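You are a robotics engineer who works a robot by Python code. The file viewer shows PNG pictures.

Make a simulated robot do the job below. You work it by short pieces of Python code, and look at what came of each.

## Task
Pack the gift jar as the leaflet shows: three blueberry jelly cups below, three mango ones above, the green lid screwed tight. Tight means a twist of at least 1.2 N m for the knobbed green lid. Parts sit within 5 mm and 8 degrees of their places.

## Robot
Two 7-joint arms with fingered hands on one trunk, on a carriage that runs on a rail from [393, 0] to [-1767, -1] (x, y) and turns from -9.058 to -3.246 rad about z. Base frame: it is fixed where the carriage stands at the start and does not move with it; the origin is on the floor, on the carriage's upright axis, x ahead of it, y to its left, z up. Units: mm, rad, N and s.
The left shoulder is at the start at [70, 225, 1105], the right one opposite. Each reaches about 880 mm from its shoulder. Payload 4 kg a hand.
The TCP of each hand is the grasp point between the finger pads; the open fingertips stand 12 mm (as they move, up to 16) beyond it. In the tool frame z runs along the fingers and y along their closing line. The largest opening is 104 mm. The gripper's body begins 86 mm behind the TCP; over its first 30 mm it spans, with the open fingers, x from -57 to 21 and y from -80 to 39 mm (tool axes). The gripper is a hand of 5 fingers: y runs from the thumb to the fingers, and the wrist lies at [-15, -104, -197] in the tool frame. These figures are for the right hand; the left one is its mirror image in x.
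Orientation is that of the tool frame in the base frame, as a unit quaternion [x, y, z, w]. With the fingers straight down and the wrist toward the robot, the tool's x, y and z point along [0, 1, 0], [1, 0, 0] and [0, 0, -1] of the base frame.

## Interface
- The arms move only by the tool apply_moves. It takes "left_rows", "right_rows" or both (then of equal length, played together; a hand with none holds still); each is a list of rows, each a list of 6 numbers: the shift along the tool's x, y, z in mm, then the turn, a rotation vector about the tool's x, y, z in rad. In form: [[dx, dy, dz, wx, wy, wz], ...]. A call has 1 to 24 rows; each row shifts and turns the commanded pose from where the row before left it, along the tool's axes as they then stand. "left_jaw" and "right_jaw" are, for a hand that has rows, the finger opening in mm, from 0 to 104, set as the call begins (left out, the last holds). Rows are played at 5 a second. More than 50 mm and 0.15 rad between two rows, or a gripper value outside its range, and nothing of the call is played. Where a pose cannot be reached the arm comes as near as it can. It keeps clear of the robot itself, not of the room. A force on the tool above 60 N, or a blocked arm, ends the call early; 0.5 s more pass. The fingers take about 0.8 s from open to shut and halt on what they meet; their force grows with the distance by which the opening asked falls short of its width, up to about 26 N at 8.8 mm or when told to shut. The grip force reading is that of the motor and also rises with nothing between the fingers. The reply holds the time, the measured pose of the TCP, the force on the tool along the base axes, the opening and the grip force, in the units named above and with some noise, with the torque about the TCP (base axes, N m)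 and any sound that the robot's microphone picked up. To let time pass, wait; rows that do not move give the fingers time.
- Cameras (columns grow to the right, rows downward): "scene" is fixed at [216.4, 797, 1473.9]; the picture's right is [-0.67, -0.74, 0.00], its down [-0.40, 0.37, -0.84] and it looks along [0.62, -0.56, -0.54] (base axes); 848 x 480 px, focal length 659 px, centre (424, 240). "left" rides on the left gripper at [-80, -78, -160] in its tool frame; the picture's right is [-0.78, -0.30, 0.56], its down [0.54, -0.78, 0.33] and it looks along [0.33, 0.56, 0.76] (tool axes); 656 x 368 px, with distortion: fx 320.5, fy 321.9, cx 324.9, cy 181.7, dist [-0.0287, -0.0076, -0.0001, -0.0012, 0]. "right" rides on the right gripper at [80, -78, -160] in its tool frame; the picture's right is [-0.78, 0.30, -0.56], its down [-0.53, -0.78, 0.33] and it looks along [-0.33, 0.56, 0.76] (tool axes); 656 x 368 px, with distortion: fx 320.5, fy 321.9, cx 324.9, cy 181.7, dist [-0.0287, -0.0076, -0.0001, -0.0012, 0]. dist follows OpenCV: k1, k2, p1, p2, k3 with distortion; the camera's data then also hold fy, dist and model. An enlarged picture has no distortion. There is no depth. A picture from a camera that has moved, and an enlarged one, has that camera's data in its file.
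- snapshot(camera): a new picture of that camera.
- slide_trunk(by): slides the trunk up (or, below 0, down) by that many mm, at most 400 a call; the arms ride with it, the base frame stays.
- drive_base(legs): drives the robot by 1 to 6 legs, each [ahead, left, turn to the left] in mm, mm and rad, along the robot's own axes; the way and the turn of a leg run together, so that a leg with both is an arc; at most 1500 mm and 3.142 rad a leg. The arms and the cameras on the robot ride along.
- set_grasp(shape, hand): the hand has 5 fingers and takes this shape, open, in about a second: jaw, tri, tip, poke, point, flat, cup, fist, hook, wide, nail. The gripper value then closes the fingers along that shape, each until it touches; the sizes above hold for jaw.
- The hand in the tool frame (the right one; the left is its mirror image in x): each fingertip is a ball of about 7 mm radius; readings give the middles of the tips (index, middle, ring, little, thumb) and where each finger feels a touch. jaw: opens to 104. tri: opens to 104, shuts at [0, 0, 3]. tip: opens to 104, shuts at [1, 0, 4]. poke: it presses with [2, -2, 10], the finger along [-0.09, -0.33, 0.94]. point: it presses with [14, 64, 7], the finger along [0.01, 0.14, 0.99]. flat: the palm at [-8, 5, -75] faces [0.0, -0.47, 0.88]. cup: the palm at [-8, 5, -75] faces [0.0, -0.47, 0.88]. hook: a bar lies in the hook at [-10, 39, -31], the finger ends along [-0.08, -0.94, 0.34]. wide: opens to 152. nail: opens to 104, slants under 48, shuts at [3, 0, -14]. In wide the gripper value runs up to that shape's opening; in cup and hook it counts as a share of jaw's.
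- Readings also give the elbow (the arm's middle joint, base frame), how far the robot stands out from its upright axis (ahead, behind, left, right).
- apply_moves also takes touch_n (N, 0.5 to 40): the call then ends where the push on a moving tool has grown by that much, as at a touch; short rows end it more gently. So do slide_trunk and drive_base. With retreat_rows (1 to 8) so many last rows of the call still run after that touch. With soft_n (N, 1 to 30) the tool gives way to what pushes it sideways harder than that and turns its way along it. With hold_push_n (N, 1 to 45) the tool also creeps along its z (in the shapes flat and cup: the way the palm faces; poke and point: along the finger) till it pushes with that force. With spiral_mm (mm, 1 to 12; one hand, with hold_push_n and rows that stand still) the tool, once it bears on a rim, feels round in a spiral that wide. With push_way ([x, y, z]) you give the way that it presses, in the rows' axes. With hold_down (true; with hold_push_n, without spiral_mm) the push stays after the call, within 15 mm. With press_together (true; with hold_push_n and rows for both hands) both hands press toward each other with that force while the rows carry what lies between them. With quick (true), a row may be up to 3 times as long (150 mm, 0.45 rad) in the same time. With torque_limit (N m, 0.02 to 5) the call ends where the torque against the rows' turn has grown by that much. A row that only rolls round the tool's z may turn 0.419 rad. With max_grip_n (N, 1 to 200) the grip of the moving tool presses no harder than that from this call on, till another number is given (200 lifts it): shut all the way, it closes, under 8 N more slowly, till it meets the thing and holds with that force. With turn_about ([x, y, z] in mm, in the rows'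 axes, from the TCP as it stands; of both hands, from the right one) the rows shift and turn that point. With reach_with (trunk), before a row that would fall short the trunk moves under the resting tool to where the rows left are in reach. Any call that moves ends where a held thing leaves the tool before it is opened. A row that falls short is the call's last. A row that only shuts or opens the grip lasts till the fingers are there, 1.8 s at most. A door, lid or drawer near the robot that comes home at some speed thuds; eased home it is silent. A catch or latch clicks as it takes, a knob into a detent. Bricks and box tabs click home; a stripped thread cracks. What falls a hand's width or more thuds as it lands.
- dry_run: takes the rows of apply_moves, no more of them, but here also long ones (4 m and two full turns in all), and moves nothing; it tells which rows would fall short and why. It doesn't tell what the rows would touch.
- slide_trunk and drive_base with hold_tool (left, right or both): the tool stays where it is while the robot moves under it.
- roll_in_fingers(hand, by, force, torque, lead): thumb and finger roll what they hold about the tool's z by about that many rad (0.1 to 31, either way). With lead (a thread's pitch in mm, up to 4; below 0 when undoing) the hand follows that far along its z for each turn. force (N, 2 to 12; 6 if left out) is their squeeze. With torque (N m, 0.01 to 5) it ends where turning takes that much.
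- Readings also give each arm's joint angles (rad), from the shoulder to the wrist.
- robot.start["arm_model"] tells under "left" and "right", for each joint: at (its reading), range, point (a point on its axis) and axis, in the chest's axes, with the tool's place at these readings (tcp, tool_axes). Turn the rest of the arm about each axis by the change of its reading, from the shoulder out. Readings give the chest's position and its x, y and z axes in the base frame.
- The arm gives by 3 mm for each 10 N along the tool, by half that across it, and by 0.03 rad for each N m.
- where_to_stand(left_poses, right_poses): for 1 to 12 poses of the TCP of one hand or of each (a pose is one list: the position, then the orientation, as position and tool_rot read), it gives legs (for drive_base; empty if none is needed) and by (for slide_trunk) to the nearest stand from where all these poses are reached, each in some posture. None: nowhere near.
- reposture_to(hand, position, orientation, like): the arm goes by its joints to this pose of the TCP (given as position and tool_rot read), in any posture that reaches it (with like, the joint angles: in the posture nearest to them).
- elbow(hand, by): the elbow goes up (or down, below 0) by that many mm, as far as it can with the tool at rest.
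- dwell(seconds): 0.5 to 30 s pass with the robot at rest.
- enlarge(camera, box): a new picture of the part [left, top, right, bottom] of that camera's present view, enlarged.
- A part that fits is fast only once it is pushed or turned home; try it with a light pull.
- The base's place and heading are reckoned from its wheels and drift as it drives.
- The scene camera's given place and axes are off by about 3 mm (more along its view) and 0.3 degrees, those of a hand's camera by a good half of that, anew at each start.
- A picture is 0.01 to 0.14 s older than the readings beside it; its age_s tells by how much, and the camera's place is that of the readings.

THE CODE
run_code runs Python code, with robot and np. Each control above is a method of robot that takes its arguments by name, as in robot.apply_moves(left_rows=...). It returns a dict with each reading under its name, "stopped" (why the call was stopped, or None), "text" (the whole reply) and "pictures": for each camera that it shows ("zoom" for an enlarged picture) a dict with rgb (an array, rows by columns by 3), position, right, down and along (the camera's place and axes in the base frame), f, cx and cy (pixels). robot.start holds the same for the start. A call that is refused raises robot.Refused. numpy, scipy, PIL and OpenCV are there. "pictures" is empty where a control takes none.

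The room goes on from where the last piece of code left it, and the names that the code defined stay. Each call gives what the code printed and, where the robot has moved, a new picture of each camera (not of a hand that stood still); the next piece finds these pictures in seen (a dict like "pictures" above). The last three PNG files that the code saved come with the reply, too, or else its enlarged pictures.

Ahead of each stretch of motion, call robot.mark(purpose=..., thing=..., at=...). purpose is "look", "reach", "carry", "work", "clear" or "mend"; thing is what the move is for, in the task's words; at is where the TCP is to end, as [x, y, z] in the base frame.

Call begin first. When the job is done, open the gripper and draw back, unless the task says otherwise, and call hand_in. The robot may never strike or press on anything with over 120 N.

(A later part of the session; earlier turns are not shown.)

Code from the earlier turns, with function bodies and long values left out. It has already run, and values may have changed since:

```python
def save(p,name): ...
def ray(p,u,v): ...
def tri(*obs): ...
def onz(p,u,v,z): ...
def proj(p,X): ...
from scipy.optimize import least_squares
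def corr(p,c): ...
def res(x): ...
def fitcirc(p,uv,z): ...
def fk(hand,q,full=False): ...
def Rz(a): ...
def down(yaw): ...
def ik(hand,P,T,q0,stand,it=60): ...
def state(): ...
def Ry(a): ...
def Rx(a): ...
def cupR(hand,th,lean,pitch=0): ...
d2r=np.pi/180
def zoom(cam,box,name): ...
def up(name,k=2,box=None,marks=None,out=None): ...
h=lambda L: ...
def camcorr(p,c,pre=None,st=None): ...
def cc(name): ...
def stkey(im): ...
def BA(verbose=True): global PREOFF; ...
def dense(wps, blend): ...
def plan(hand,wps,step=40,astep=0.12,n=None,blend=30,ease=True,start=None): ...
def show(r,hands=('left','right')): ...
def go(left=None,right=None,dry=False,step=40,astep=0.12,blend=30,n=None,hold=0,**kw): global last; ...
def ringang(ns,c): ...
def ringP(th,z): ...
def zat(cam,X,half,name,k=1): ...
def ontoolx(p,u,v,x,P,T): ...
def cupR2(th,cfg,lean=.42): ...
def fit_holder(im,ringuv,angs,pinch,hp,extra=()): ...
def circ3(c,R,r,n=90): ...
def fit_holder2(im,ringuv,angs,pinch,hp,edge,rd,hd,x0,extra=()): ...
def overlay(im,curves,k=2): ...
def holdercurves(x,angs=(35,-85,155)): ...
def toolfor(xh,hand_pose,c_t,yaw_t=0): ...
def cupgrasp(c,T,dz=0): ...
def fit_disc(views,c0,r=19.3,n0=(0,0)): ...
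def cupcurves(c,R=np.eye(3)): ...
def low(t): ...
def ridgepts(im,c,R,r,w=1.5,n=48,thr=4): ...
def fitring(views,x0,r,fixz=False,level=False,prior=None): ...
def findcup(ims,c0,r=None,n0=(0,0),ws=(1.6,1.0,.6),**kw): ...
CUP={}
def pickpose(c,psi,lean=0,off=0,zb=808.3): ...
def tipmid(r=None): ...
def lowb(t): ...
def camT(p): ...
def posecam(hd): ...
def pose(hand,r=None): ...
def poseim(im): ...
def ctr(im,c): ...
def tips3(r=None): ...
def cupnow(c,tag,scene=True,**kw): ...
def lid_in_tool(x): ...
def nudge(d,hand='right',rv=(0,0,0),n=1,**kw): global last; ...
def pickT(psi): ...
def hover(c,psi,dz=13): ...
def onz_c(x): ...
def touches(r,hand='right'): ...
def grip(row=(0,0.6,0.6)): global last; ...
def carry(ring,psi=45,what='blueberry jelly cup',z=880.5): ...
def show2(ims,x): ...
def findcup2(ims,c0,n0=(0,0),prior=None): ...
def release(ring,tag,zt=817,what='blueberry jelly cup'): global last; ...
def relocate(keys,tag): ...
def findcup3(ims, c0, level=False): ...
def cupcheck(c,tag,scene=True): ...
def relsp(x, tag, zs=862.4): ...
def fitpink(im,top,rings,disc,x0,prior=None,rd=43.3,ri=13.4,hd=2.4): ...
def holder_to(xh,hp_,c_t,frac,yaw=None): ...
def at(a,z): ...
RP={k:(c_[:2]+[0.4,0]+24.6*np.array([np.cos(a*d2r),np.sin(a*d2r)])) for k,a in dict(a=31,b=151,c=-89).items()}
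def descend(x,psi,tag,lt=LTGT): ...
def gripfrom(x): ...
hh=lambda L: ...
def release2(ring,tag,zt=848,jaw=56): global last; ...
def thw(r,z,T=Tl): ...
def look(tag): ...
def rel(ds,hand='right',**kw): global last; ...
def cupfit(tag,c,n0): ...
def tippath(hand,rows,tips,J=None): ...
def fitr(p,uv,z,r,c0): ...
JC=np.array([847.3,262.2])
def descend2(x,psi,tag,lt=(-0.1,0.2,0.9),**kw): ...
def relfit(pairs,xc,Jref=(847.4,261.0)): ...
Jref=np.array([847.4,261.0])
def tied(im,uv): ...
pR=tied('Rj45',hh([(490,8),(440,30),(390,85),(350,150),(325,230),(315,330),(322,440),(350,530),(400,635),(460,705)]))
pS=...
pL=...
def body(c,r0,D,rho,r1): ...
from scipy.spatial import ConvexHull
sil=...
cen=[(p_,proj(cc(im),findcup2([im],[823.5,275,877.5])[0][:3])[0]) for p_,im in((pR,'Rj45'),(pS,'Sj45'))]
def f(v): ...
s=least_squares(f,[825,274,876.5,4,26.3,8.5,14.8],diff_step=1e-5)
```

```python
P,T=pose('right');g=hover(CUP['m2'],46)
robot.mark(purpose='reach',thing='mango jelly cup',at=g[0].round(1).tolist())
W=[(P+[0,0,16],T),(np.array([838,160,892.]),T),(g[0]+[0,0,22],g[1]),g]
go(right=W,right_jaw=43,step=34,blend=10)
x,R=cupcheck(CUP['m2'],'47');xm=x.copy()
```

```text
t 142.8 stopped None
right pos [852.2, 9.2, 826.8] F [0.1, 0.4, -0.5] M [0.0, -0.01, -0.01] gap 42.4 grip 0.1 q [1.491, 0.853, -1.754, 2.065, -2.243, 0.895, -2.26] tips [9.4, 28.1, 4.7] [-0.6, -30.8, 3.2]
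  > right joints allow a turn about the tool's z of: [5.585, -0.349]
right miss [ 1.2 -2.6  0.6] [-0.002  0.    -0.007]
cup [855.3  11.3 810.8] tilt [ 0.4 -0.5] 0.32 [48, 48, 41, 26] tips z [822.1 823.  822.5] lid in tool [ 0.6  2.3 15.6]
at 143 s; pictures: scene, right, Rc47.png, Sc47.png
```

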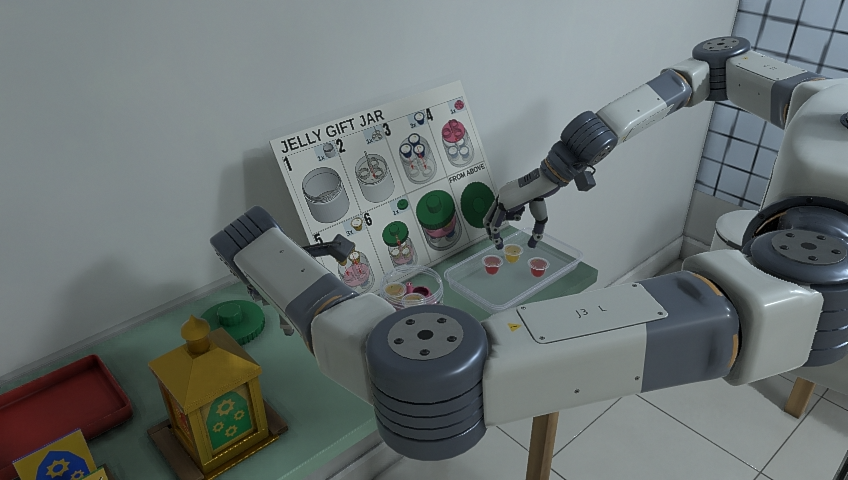

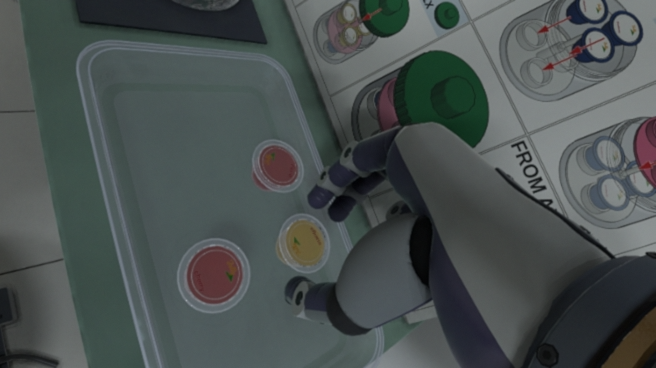

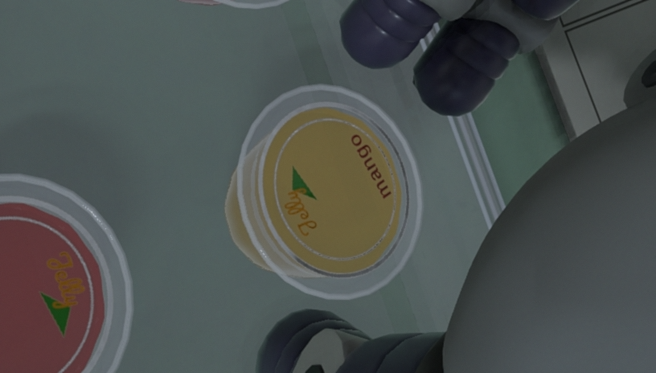

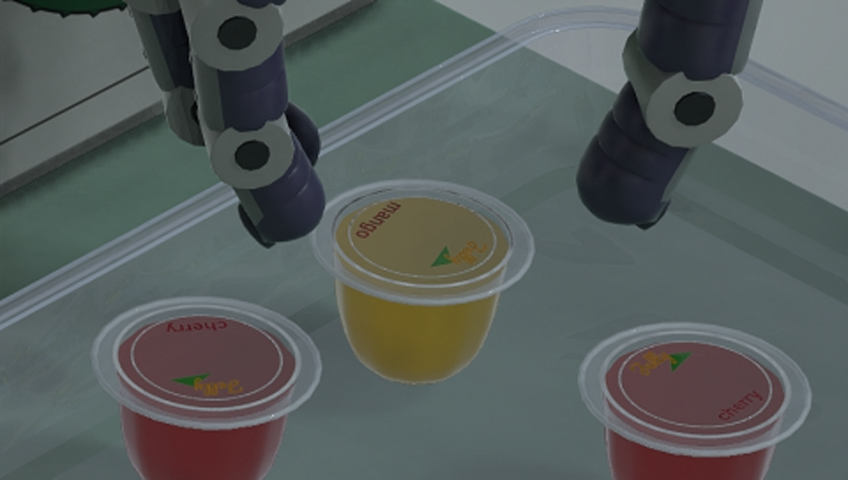

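```python
x,R=descend2(xm,47,'48',lt=(-0.1,0.3,1.2))
```

```text
t 143.9 stopped None
right pos [851.8, 11.4, 812.8] F [-0.3, 0.2, 0.6] M [-0.01, -0.04, 0.0] gap 42.4 grip 0.2 q [1.464, 0.84, -1.763, 2.044, -2.265, 0.867, -2.274] tips [9.4, 28.1, 4.7] [-0.6, -30.8, 3.2]
  > right joints allow a turn about the tool's z of: [5.76, -0.349]
right miss [-2.8  1.4 -0.1] [-0.002 -0.    -0.003]
cup [853.2  12.1 811.1] tilt [-0.1  4.5] 0.28 [39, 47, 33, 32] tips z [808.6 809.6 809. ] lid in tool [-2.2  0.4  1.7]
at 144 s; pictures: scene, right, Rc48.png, Sc48.png
```

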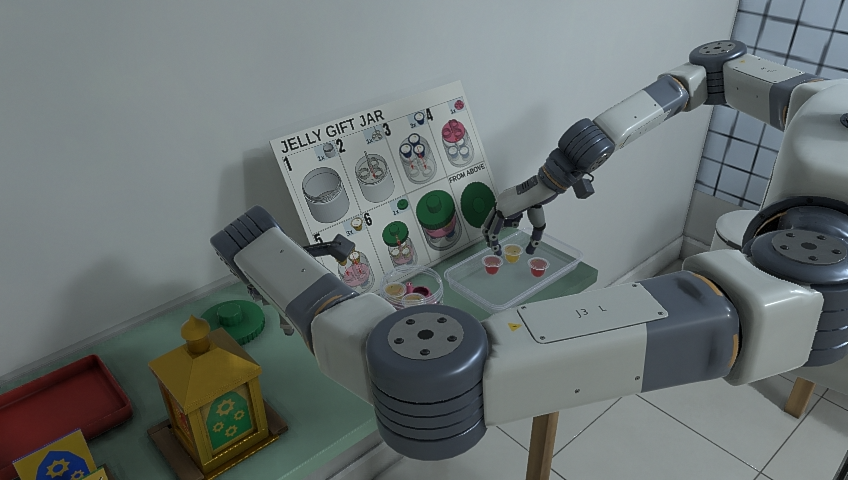

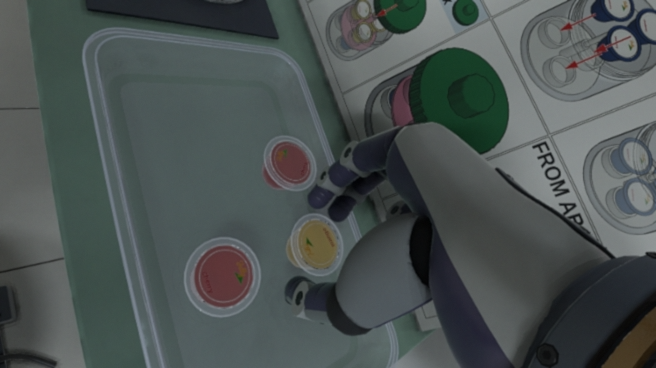

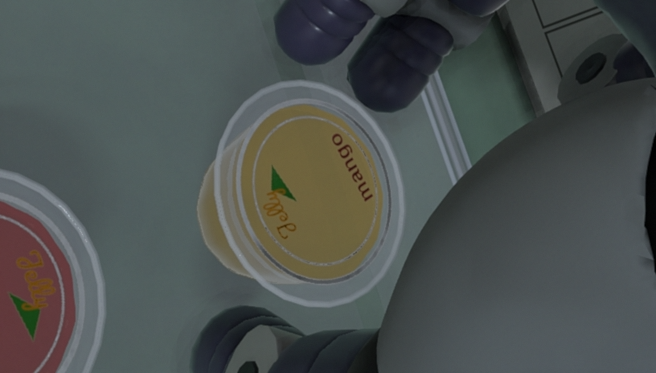

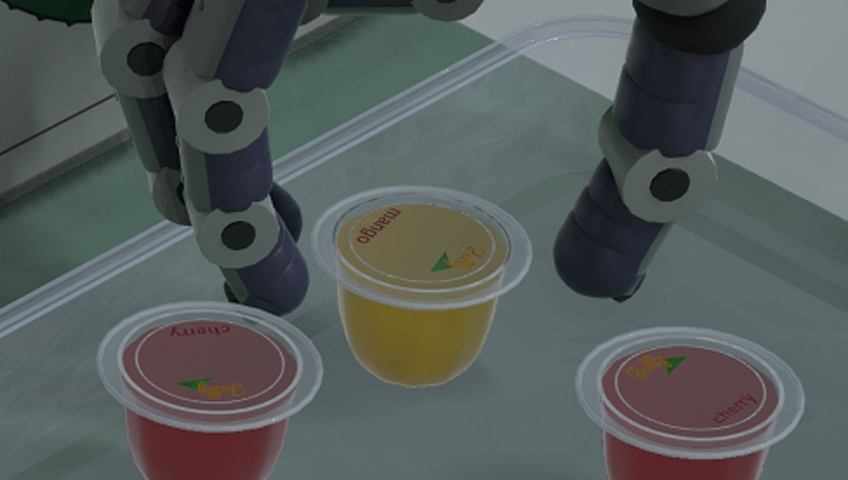

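```python
nt=grip((-1.7,0.0,0.4));print(nt)
x,R=cupcheck([853.5,12,811.8],'49'); P,T=pose('right'); LH=T.T@(x[:3]-P); print(LH)
```

```text
t 145.0 stopped None
right pos [851.7, 10.7, 813.7] F [0.1, -0.5, -0.6] M [0.01, -0.02, -0.03] gap 35.2 grip 3.9 q [1.464, 0.845, -1.765, 2.046, -2.265, 0.866, -2.276] tips [9.0, 23.0, 4.4] [-0.3, -25.0, 2.8]
  > left_mean force: [-0.22, 0.2, 0.06]
  > right_mean force: [-0.12, 0.19, -0.32]
  > right_touch: [[6.1, 17.9, 2.6], [-5.6, 18.3, 4.7], -, -, [0.2, -17.7, 2.9]]
  > right joints allow a turn about the tool's z of: [5.76, -0.349]
3
cup [853.5  10.8 811.8] tilt [0.6 1.6] 0.23 [48, 45, 40, 30] tips z [809.6 810.1 810.3] lid in tool [-1.1 -0.5  1.8]
[-1.0769 -0.539   1.7547]
at 145 s; pictures: scene, right, Rc49.png, Sc49.png
```

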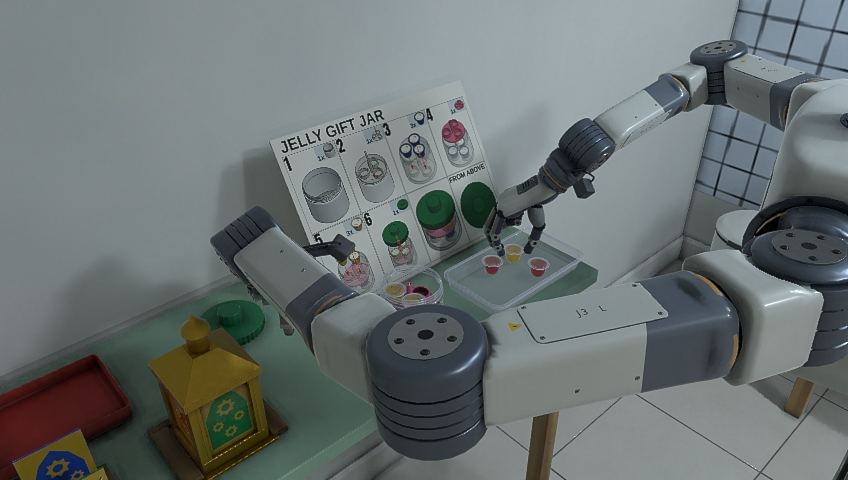

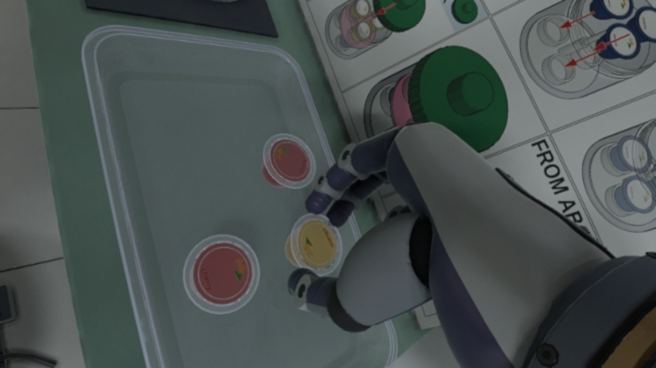

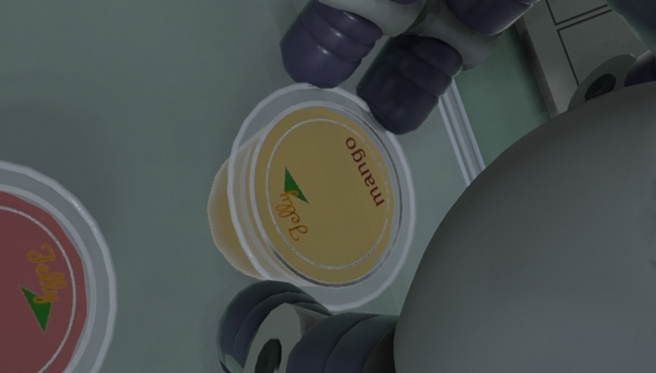

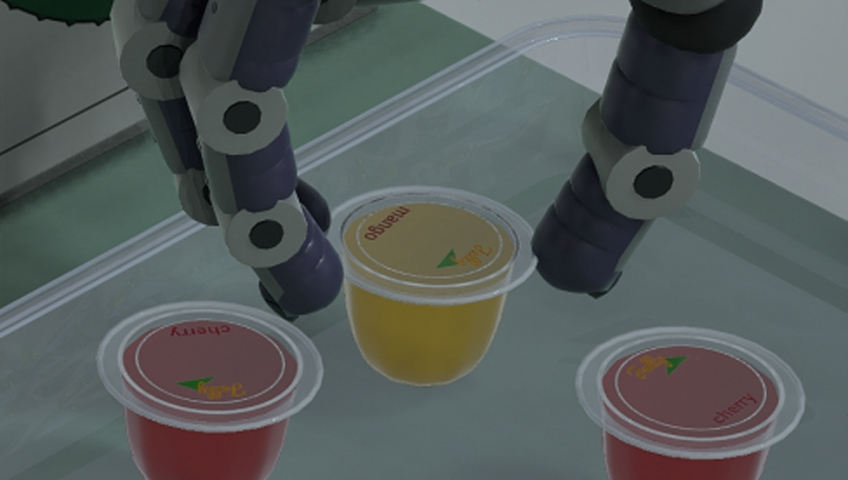

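```python
RP['c']=np.array([850.4,237.8])
carry(RP['c']+[-0.5,1.0],psi=45,what='mango jelly cup',z=878)
P,T=pose('right');x,R=cupcheck(P+T@LH,'50')
zat('right',[*JC,858],120,'Rj50',2);zat('scene',[*JC,866],45,'Sj50',2)
```

```text
t 148.0 stopped None
right pos [845.9, 239.4, 877.9] F [0.7, 0.5, 0.3] M [0.01, 0.02, 0.0] gap 33.7 grip 3.8 q [1.569, 0.18, -1.674, 1.597, -2.136, 1.058, -2.11] tips [9.0, 23.0, 4.4] [0.8, -25.4, 4.3]
  > right_touch: [[5.8, 17.4, 3.9], [-6.0, 18.6, 4.4], -, -, [0.3, -18.2, 2.8]]
  > right joints allow a turn about the tool's z of: [1.745, -0.524]
right miss [-1.5 -0.5 -1.1] [0.006 0.003 0.006]
cup [848.1 238.4 876.9] tilt [1.1 0.9] 0.21 [48, 44, 42, 30] tips z [874.8 875.2 873.8] lid in tool [-0.8 -0.6  1.7]
at 148 s; pictures: scene, right, Sc50.png, Rj50.png, Sj50.png
```

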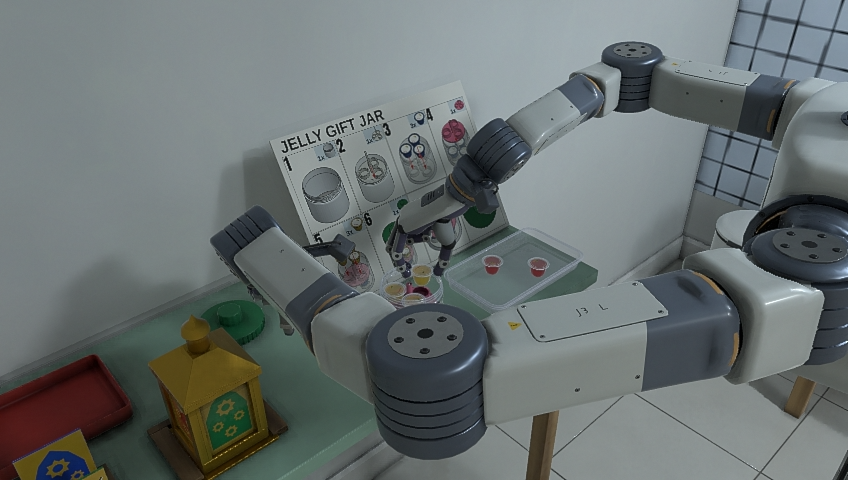

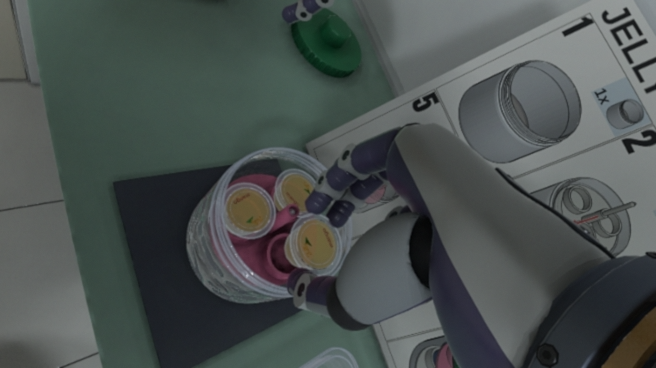

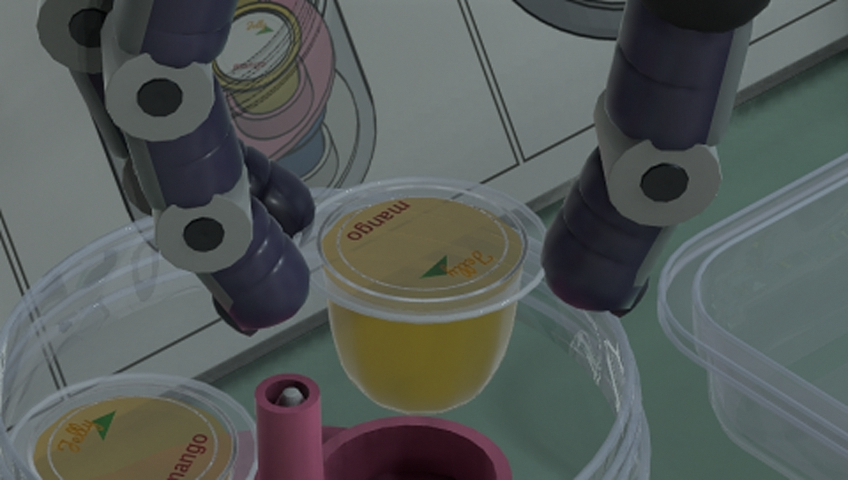

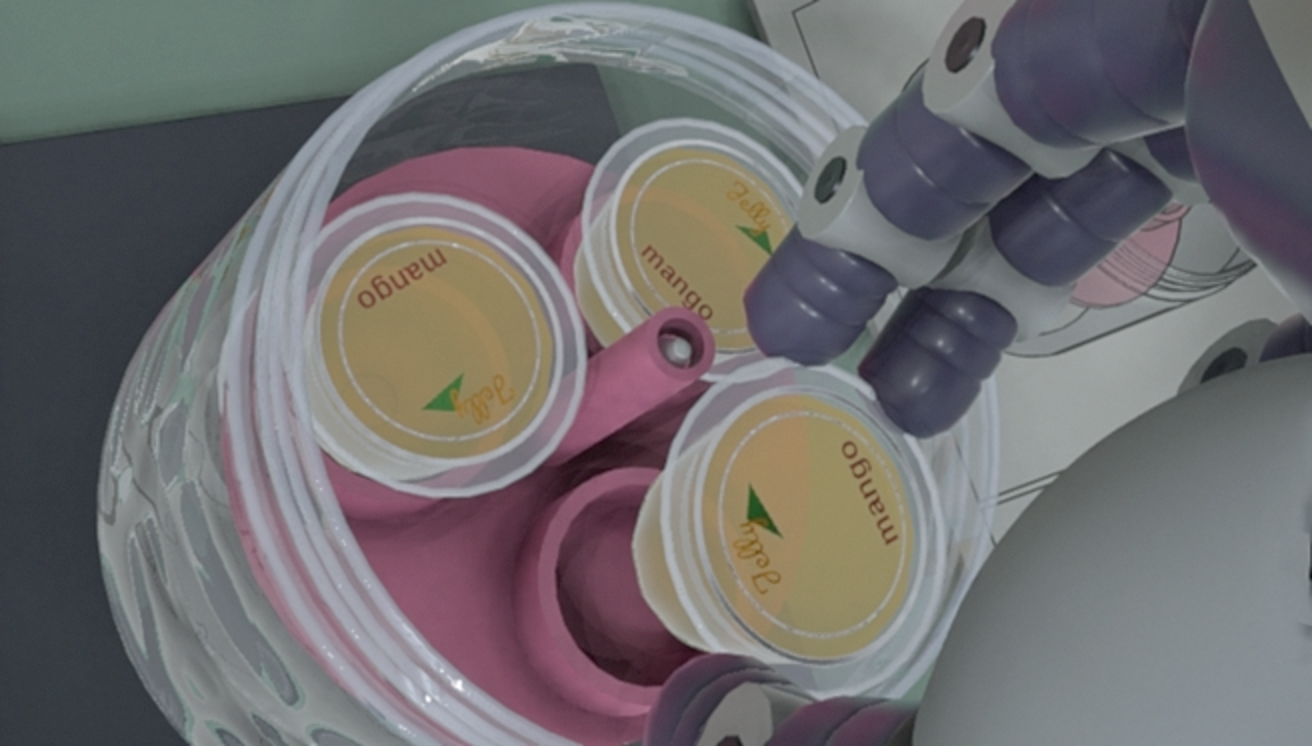

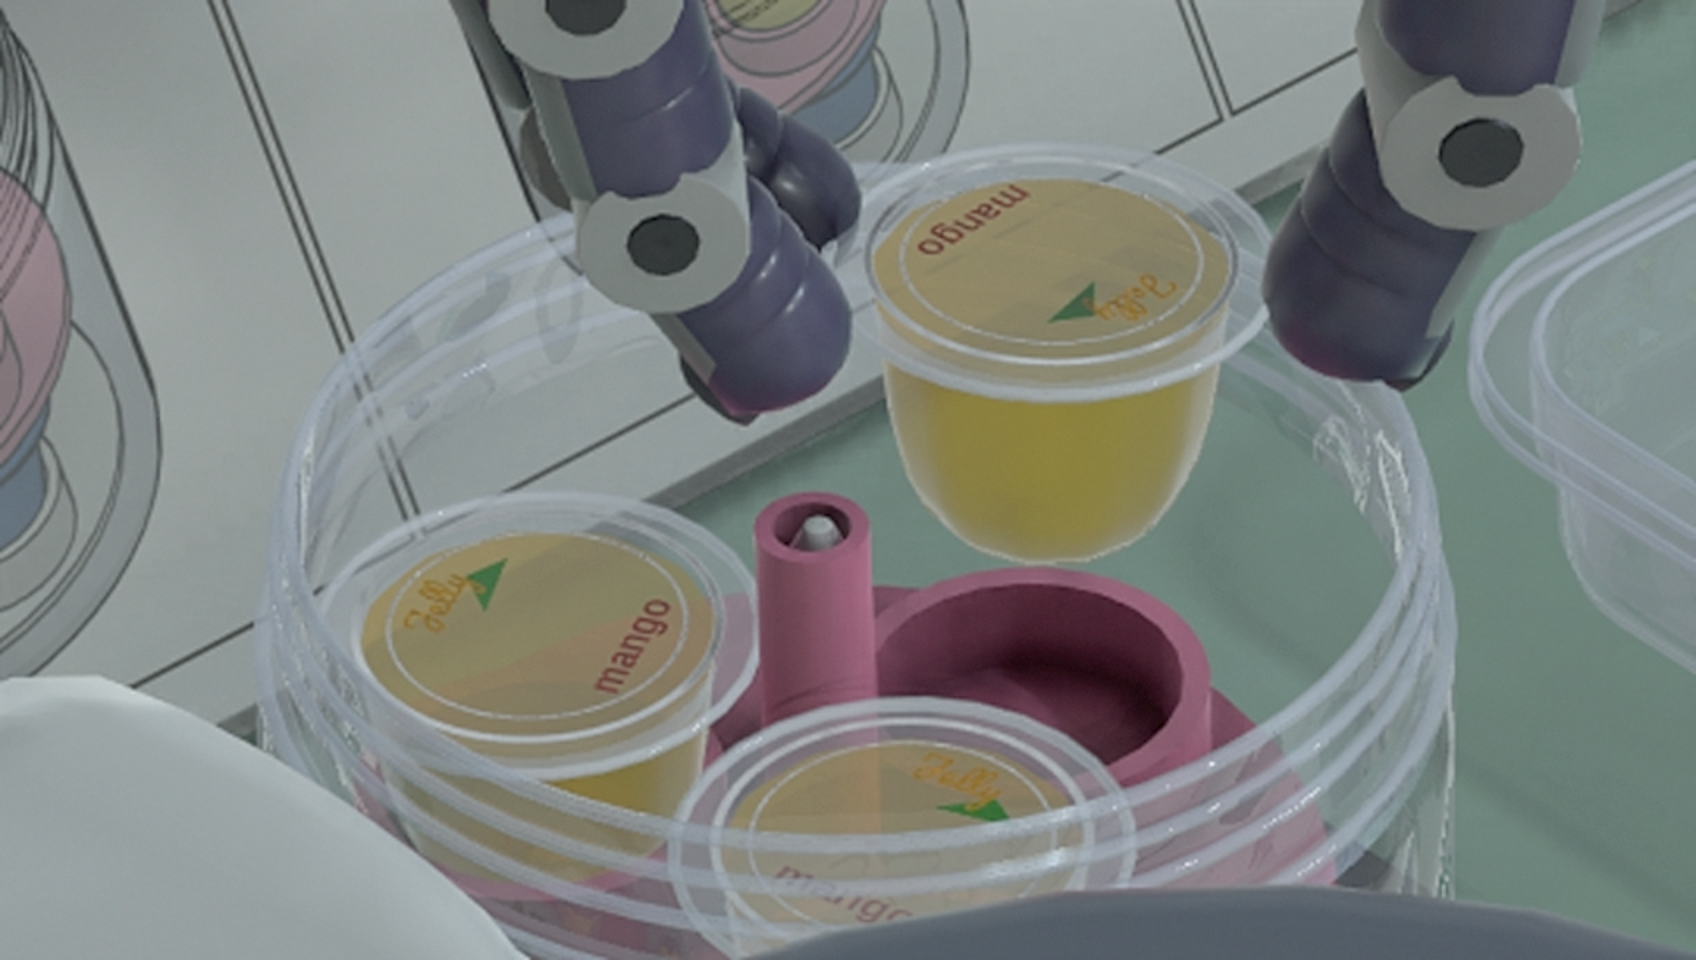

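```python
pR=tied('Rj50',hh([(480,42),(420,80),(370,130),(330,205),(308,300),(310,400),(335,500),(380,590),(440,665),(510,715),(570,742)]))
pS=tied('Sj50',hh([(620,806),(740,826),(860,832),(1000,820),(1120,786),(1260,720),(1360,625),(1397,560),(480,755),(390,695),(320,605)]))
print('tube',tri((pR,684/2,343/2),(pS,812/2,527/2)))
print('c R',fitr(pR,hh([(655,468),(600,475),(560,505),(540,560),(545,630),(580,690),(620,714),(650,714)]),830.5,16,[850,238]))
print('c S',fitr(pS,hh([(890,608),(960,578),(1040,568),(1120,580),(1185,622),(1210,675),(1190,725),(1125,775)]),830.5,16,[850,238]))
ob=[(p_,*proj(cc(im),findcup2([im],x[:3])[0][:3])[0]) for p_,im in((pR,'Rj50'),(pS,'Sj50'))]
print('cup',tri(*ob),[(z,onz(*ob[0],z).round(1),onz(*ob[1],z).round(1)) for z in (876,877,878)])
for nm,c in (('a',[869.4,277.3,846.5]),('b',[826.5,274,846.5])):
    x2,R2,e,n_=findcup2(['Rj50','Sj50'],c);print(nm,x2[:3].round(1),(x2[3:]/d2r).round(1),e,n_)
```

```text
Rj50 rim [847.5 260.6] 0.46
Sj50 rim [847.8 261.1] 0.3
tube (array([849. , 264.2, 861.6]), [0.4, 0.4])
c R (array([851.4, 238.5]), np.float64(0.61))
c S (array([851.7, 238.2]), np.float64(0.54))
cup (array([847.6, 238.7, 877.2]), [0.2, 0.2]) [(876, array([848.7, 238.8, 876. ]), array([848.7, 237.6, 876. ])), (877, array([848. , 238.8, 877. ]), array([847.6, 238.6, 877. ])), (878, array([847.3, 238.8, 878. ]), array([846.6, 239.5, 878. ]))]
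a [868.7 278.2 847.7] [-2.5 -0.3] 0.22 [34, 31, 40, 39]
b [826.5 274.5 847.5] [-2.  -0.5] 0.18 [48, 46, 33, 29]
at 148 s; pictures: none, as the robot has not moved
```

```python
nudge([3.2,-0.6,0.0])
x,R=cupcheck([851,238.1,877],'51')
zat('right',[*JC,858],120,'Rj51',2);zat('scene',[*JC,866],45,'Sj51',2)
```

```text
t 148.6 stopped None
right pos [849.9, 237.0, 880.3] F [0.0, -0.4, 0.1] M [0.01, -0.04, 0.0] gap 33.4 grip 3.5 q [1.571, 0.183, -1.674, 1.592, -2.131, 1.054, -2.119] tips [9.0, 23.0, 4.4] [0.8, -25.4, 4.3]
  > right_touch: [[6.0, 16.9, 4.0], [-6.3, 17.4, 2.9], -, -, [1.1, -18.7, 2.7]]
  > right joints allow a turn about the tool's z of: [1.745, -0.524]
moved [ 1.7 -1.6  0.5]
cup [850.4 237.1 877.3] tilt [1.4 3.1] 0.21 [41, 45, 35, 32] tips z [875.3 875.7 874.2] lid in tool [-1.  -0.1  1.8]
at 149 s; pictures: scene, right, Sc51.png, Rj51.png, Sj51.png
```

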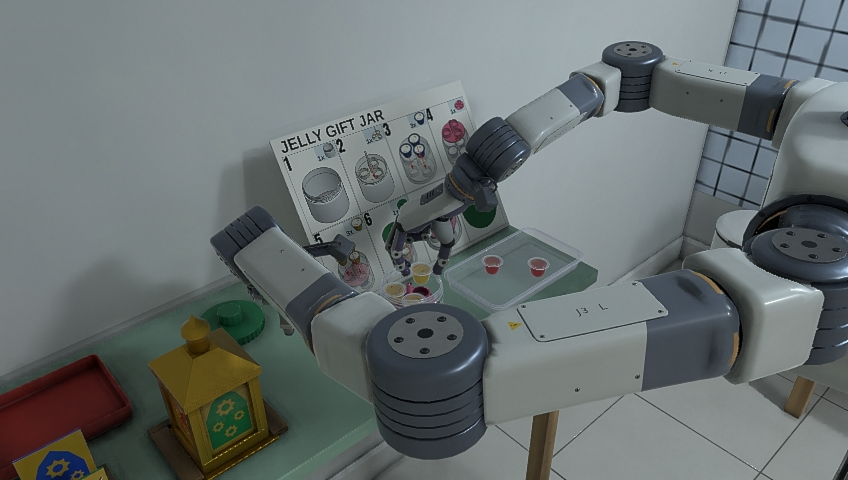

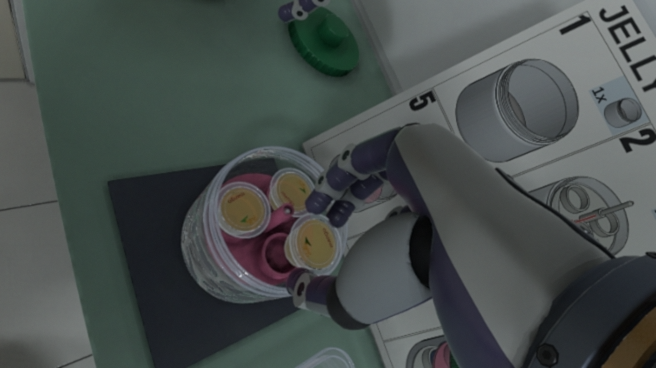

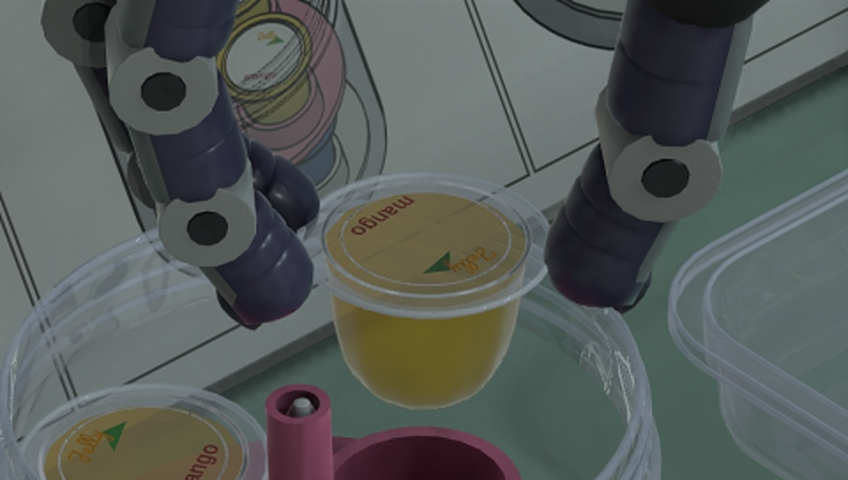

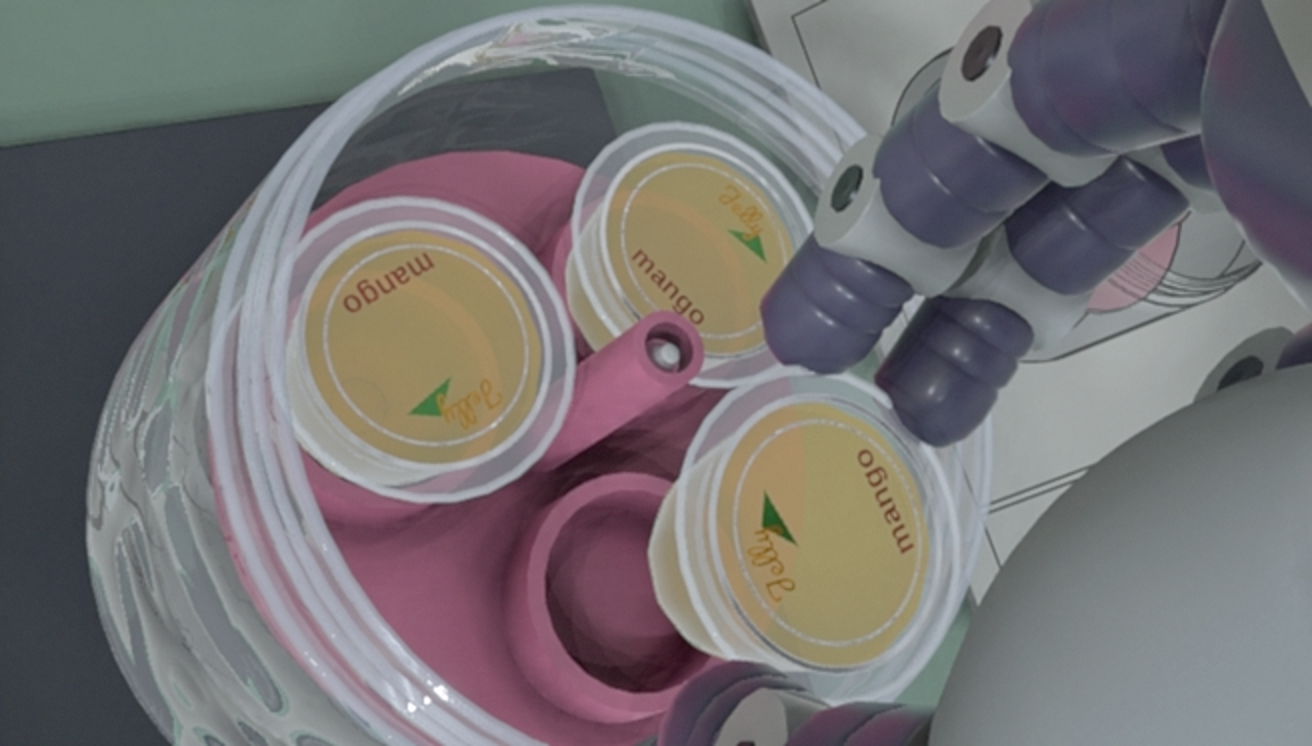

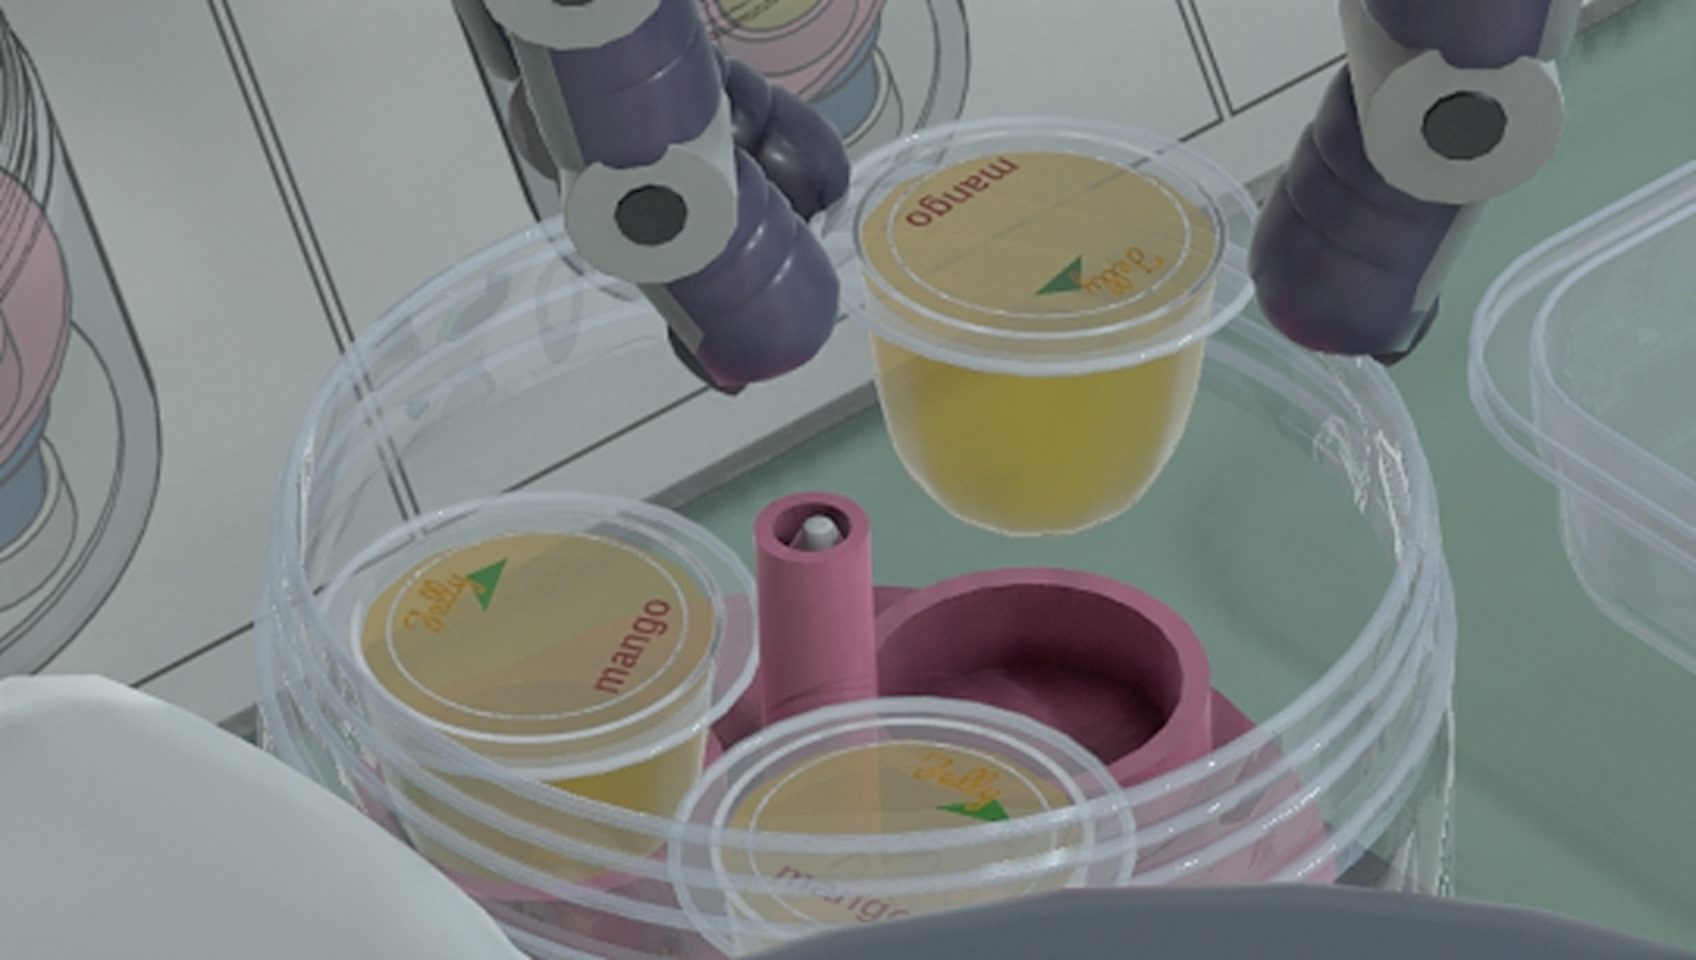

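```python
xs=release2(np.array([851.3,238.4]),'52',zt=848,jaw=50)
```

```text
t 149.9 stopped None
right pos [849.8, 237.1, 880.5] F [-0.4, 1.2, 0.1] M [0.02, 0.01, 0.01] gap 50.1 grip 0.1 q [1.571, 0.183, -1.674, 1.592, -2.131, 1.054, -2.119] tips [8.3, 32.0, 4.9] [-0.5, -33.7, 3.6]
  > left_mean force: [-0.05, -0.13, 0.01]
  > right_mean force: [0.18, 0.03, -0.02]
  > right joints allow a turn about the tool's z of: [1.745, -0.524]
seated [849.7 239.3 848.3] [-0.8 -0.1] 0.43 [48, 48, 45, 28]
at 150 s; pictures: scene, right, Rj52.png, Sj52.png
```

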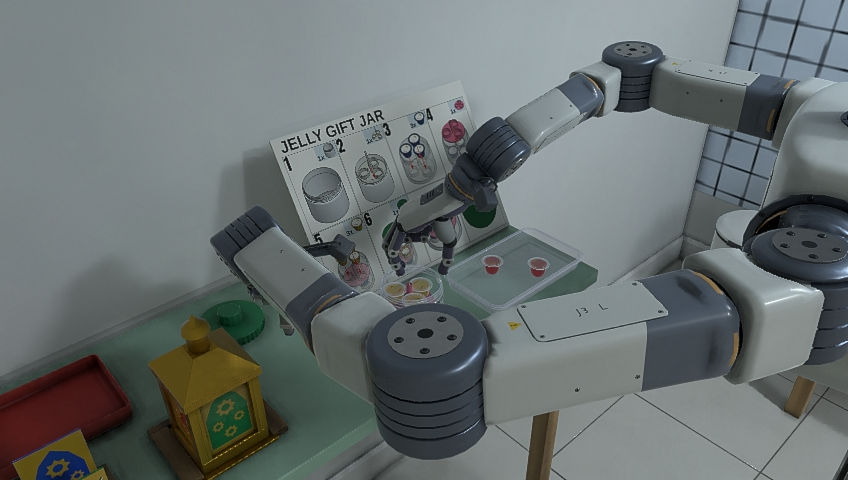

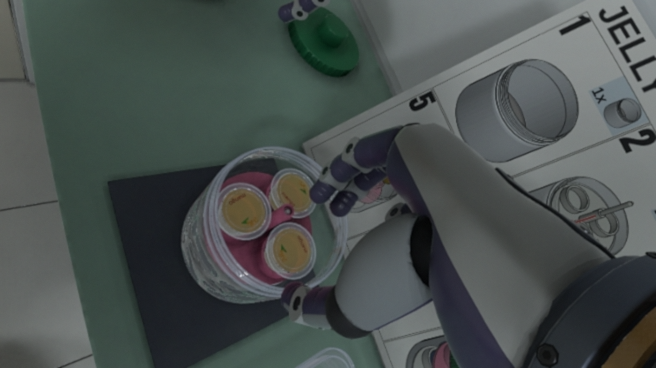

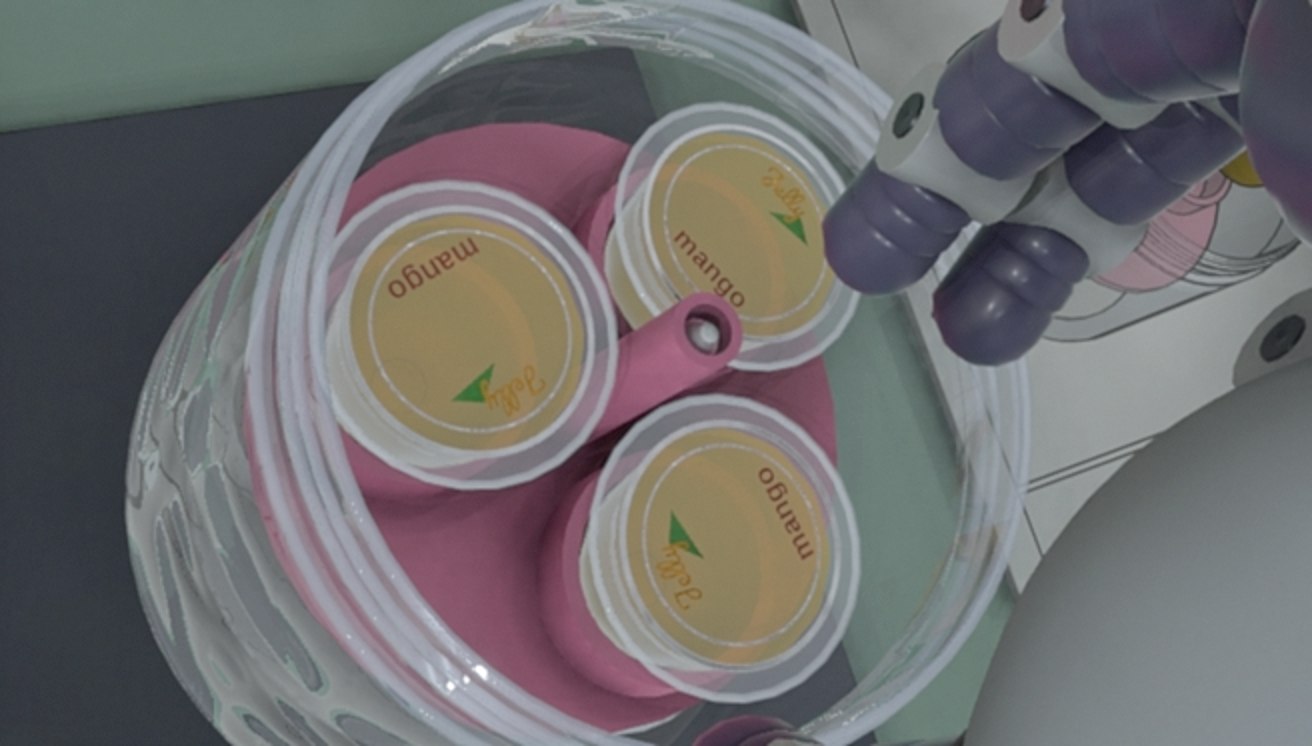

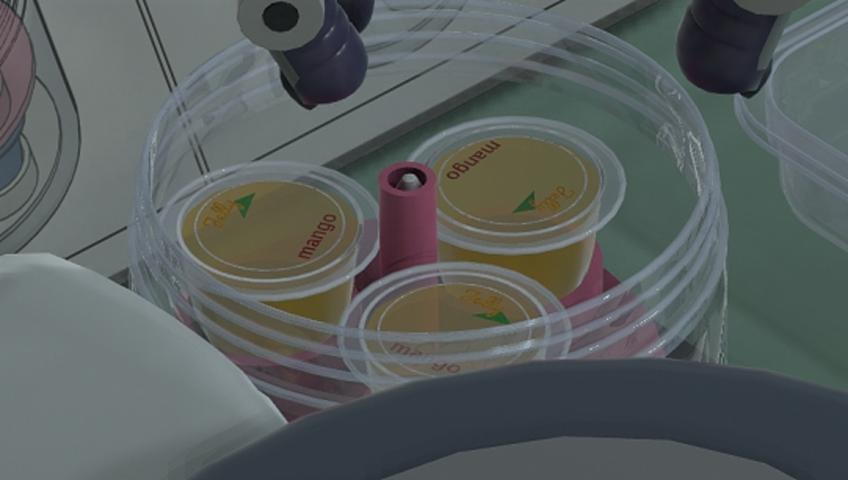

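```python
C3=[]
for nm,c in (('a',[869.0,277.6,847]),('b',[826.5,274.3,847]),('c',[850.5,238.8,848])):
    x2,R2,e,n_=findcup2(['Rj52','Sj52'],c);x2,R2,e,n_=findcup2(['Rj52','Sj52'],x2[:3],n0=x2[3:]);print(nm,x2[:3].round(1),(x2[3:]/d2r).round(1),e,n_);C3.append(x2[:3])
C3=np.array(C3);m=C3.mean(0);print('middle',m.round(1),[(np.degrees(np.arctan2(*(c-m)[1::-1])).round(1),np.linalg.norm((c-m)[:2]).round(1)) for c in C3])
LID=np.array([1035.8,481.2])
zat('scene',[*LID,797],45,'Sl',2);zat('left',[*LID,797],110,'Ll',2);zat('right',[*LID,797],60,'Rl',2)
```

```text
a [868.  277.7 847.8] [-1.5  2.5] 0.22 [39, 37, 38, 32]
b [825.6 273.6 847.8] [-0.9 -2.4] 0.31 [48, 47, 35, 26]
c [850.  239.2 847.8] [0.3 2.9] 0.24 [44, 48, 36, 34]
middle [847.9 263.5 847.8] [(np.float64(35.3), np.float64(24.7)), (np.float64(155.7), np.float64(24.5)), (np.float64(-84.9), np.float64(24.4))]
at 150 s; pictures: Sl.png, Ll.png, Rl.png
```

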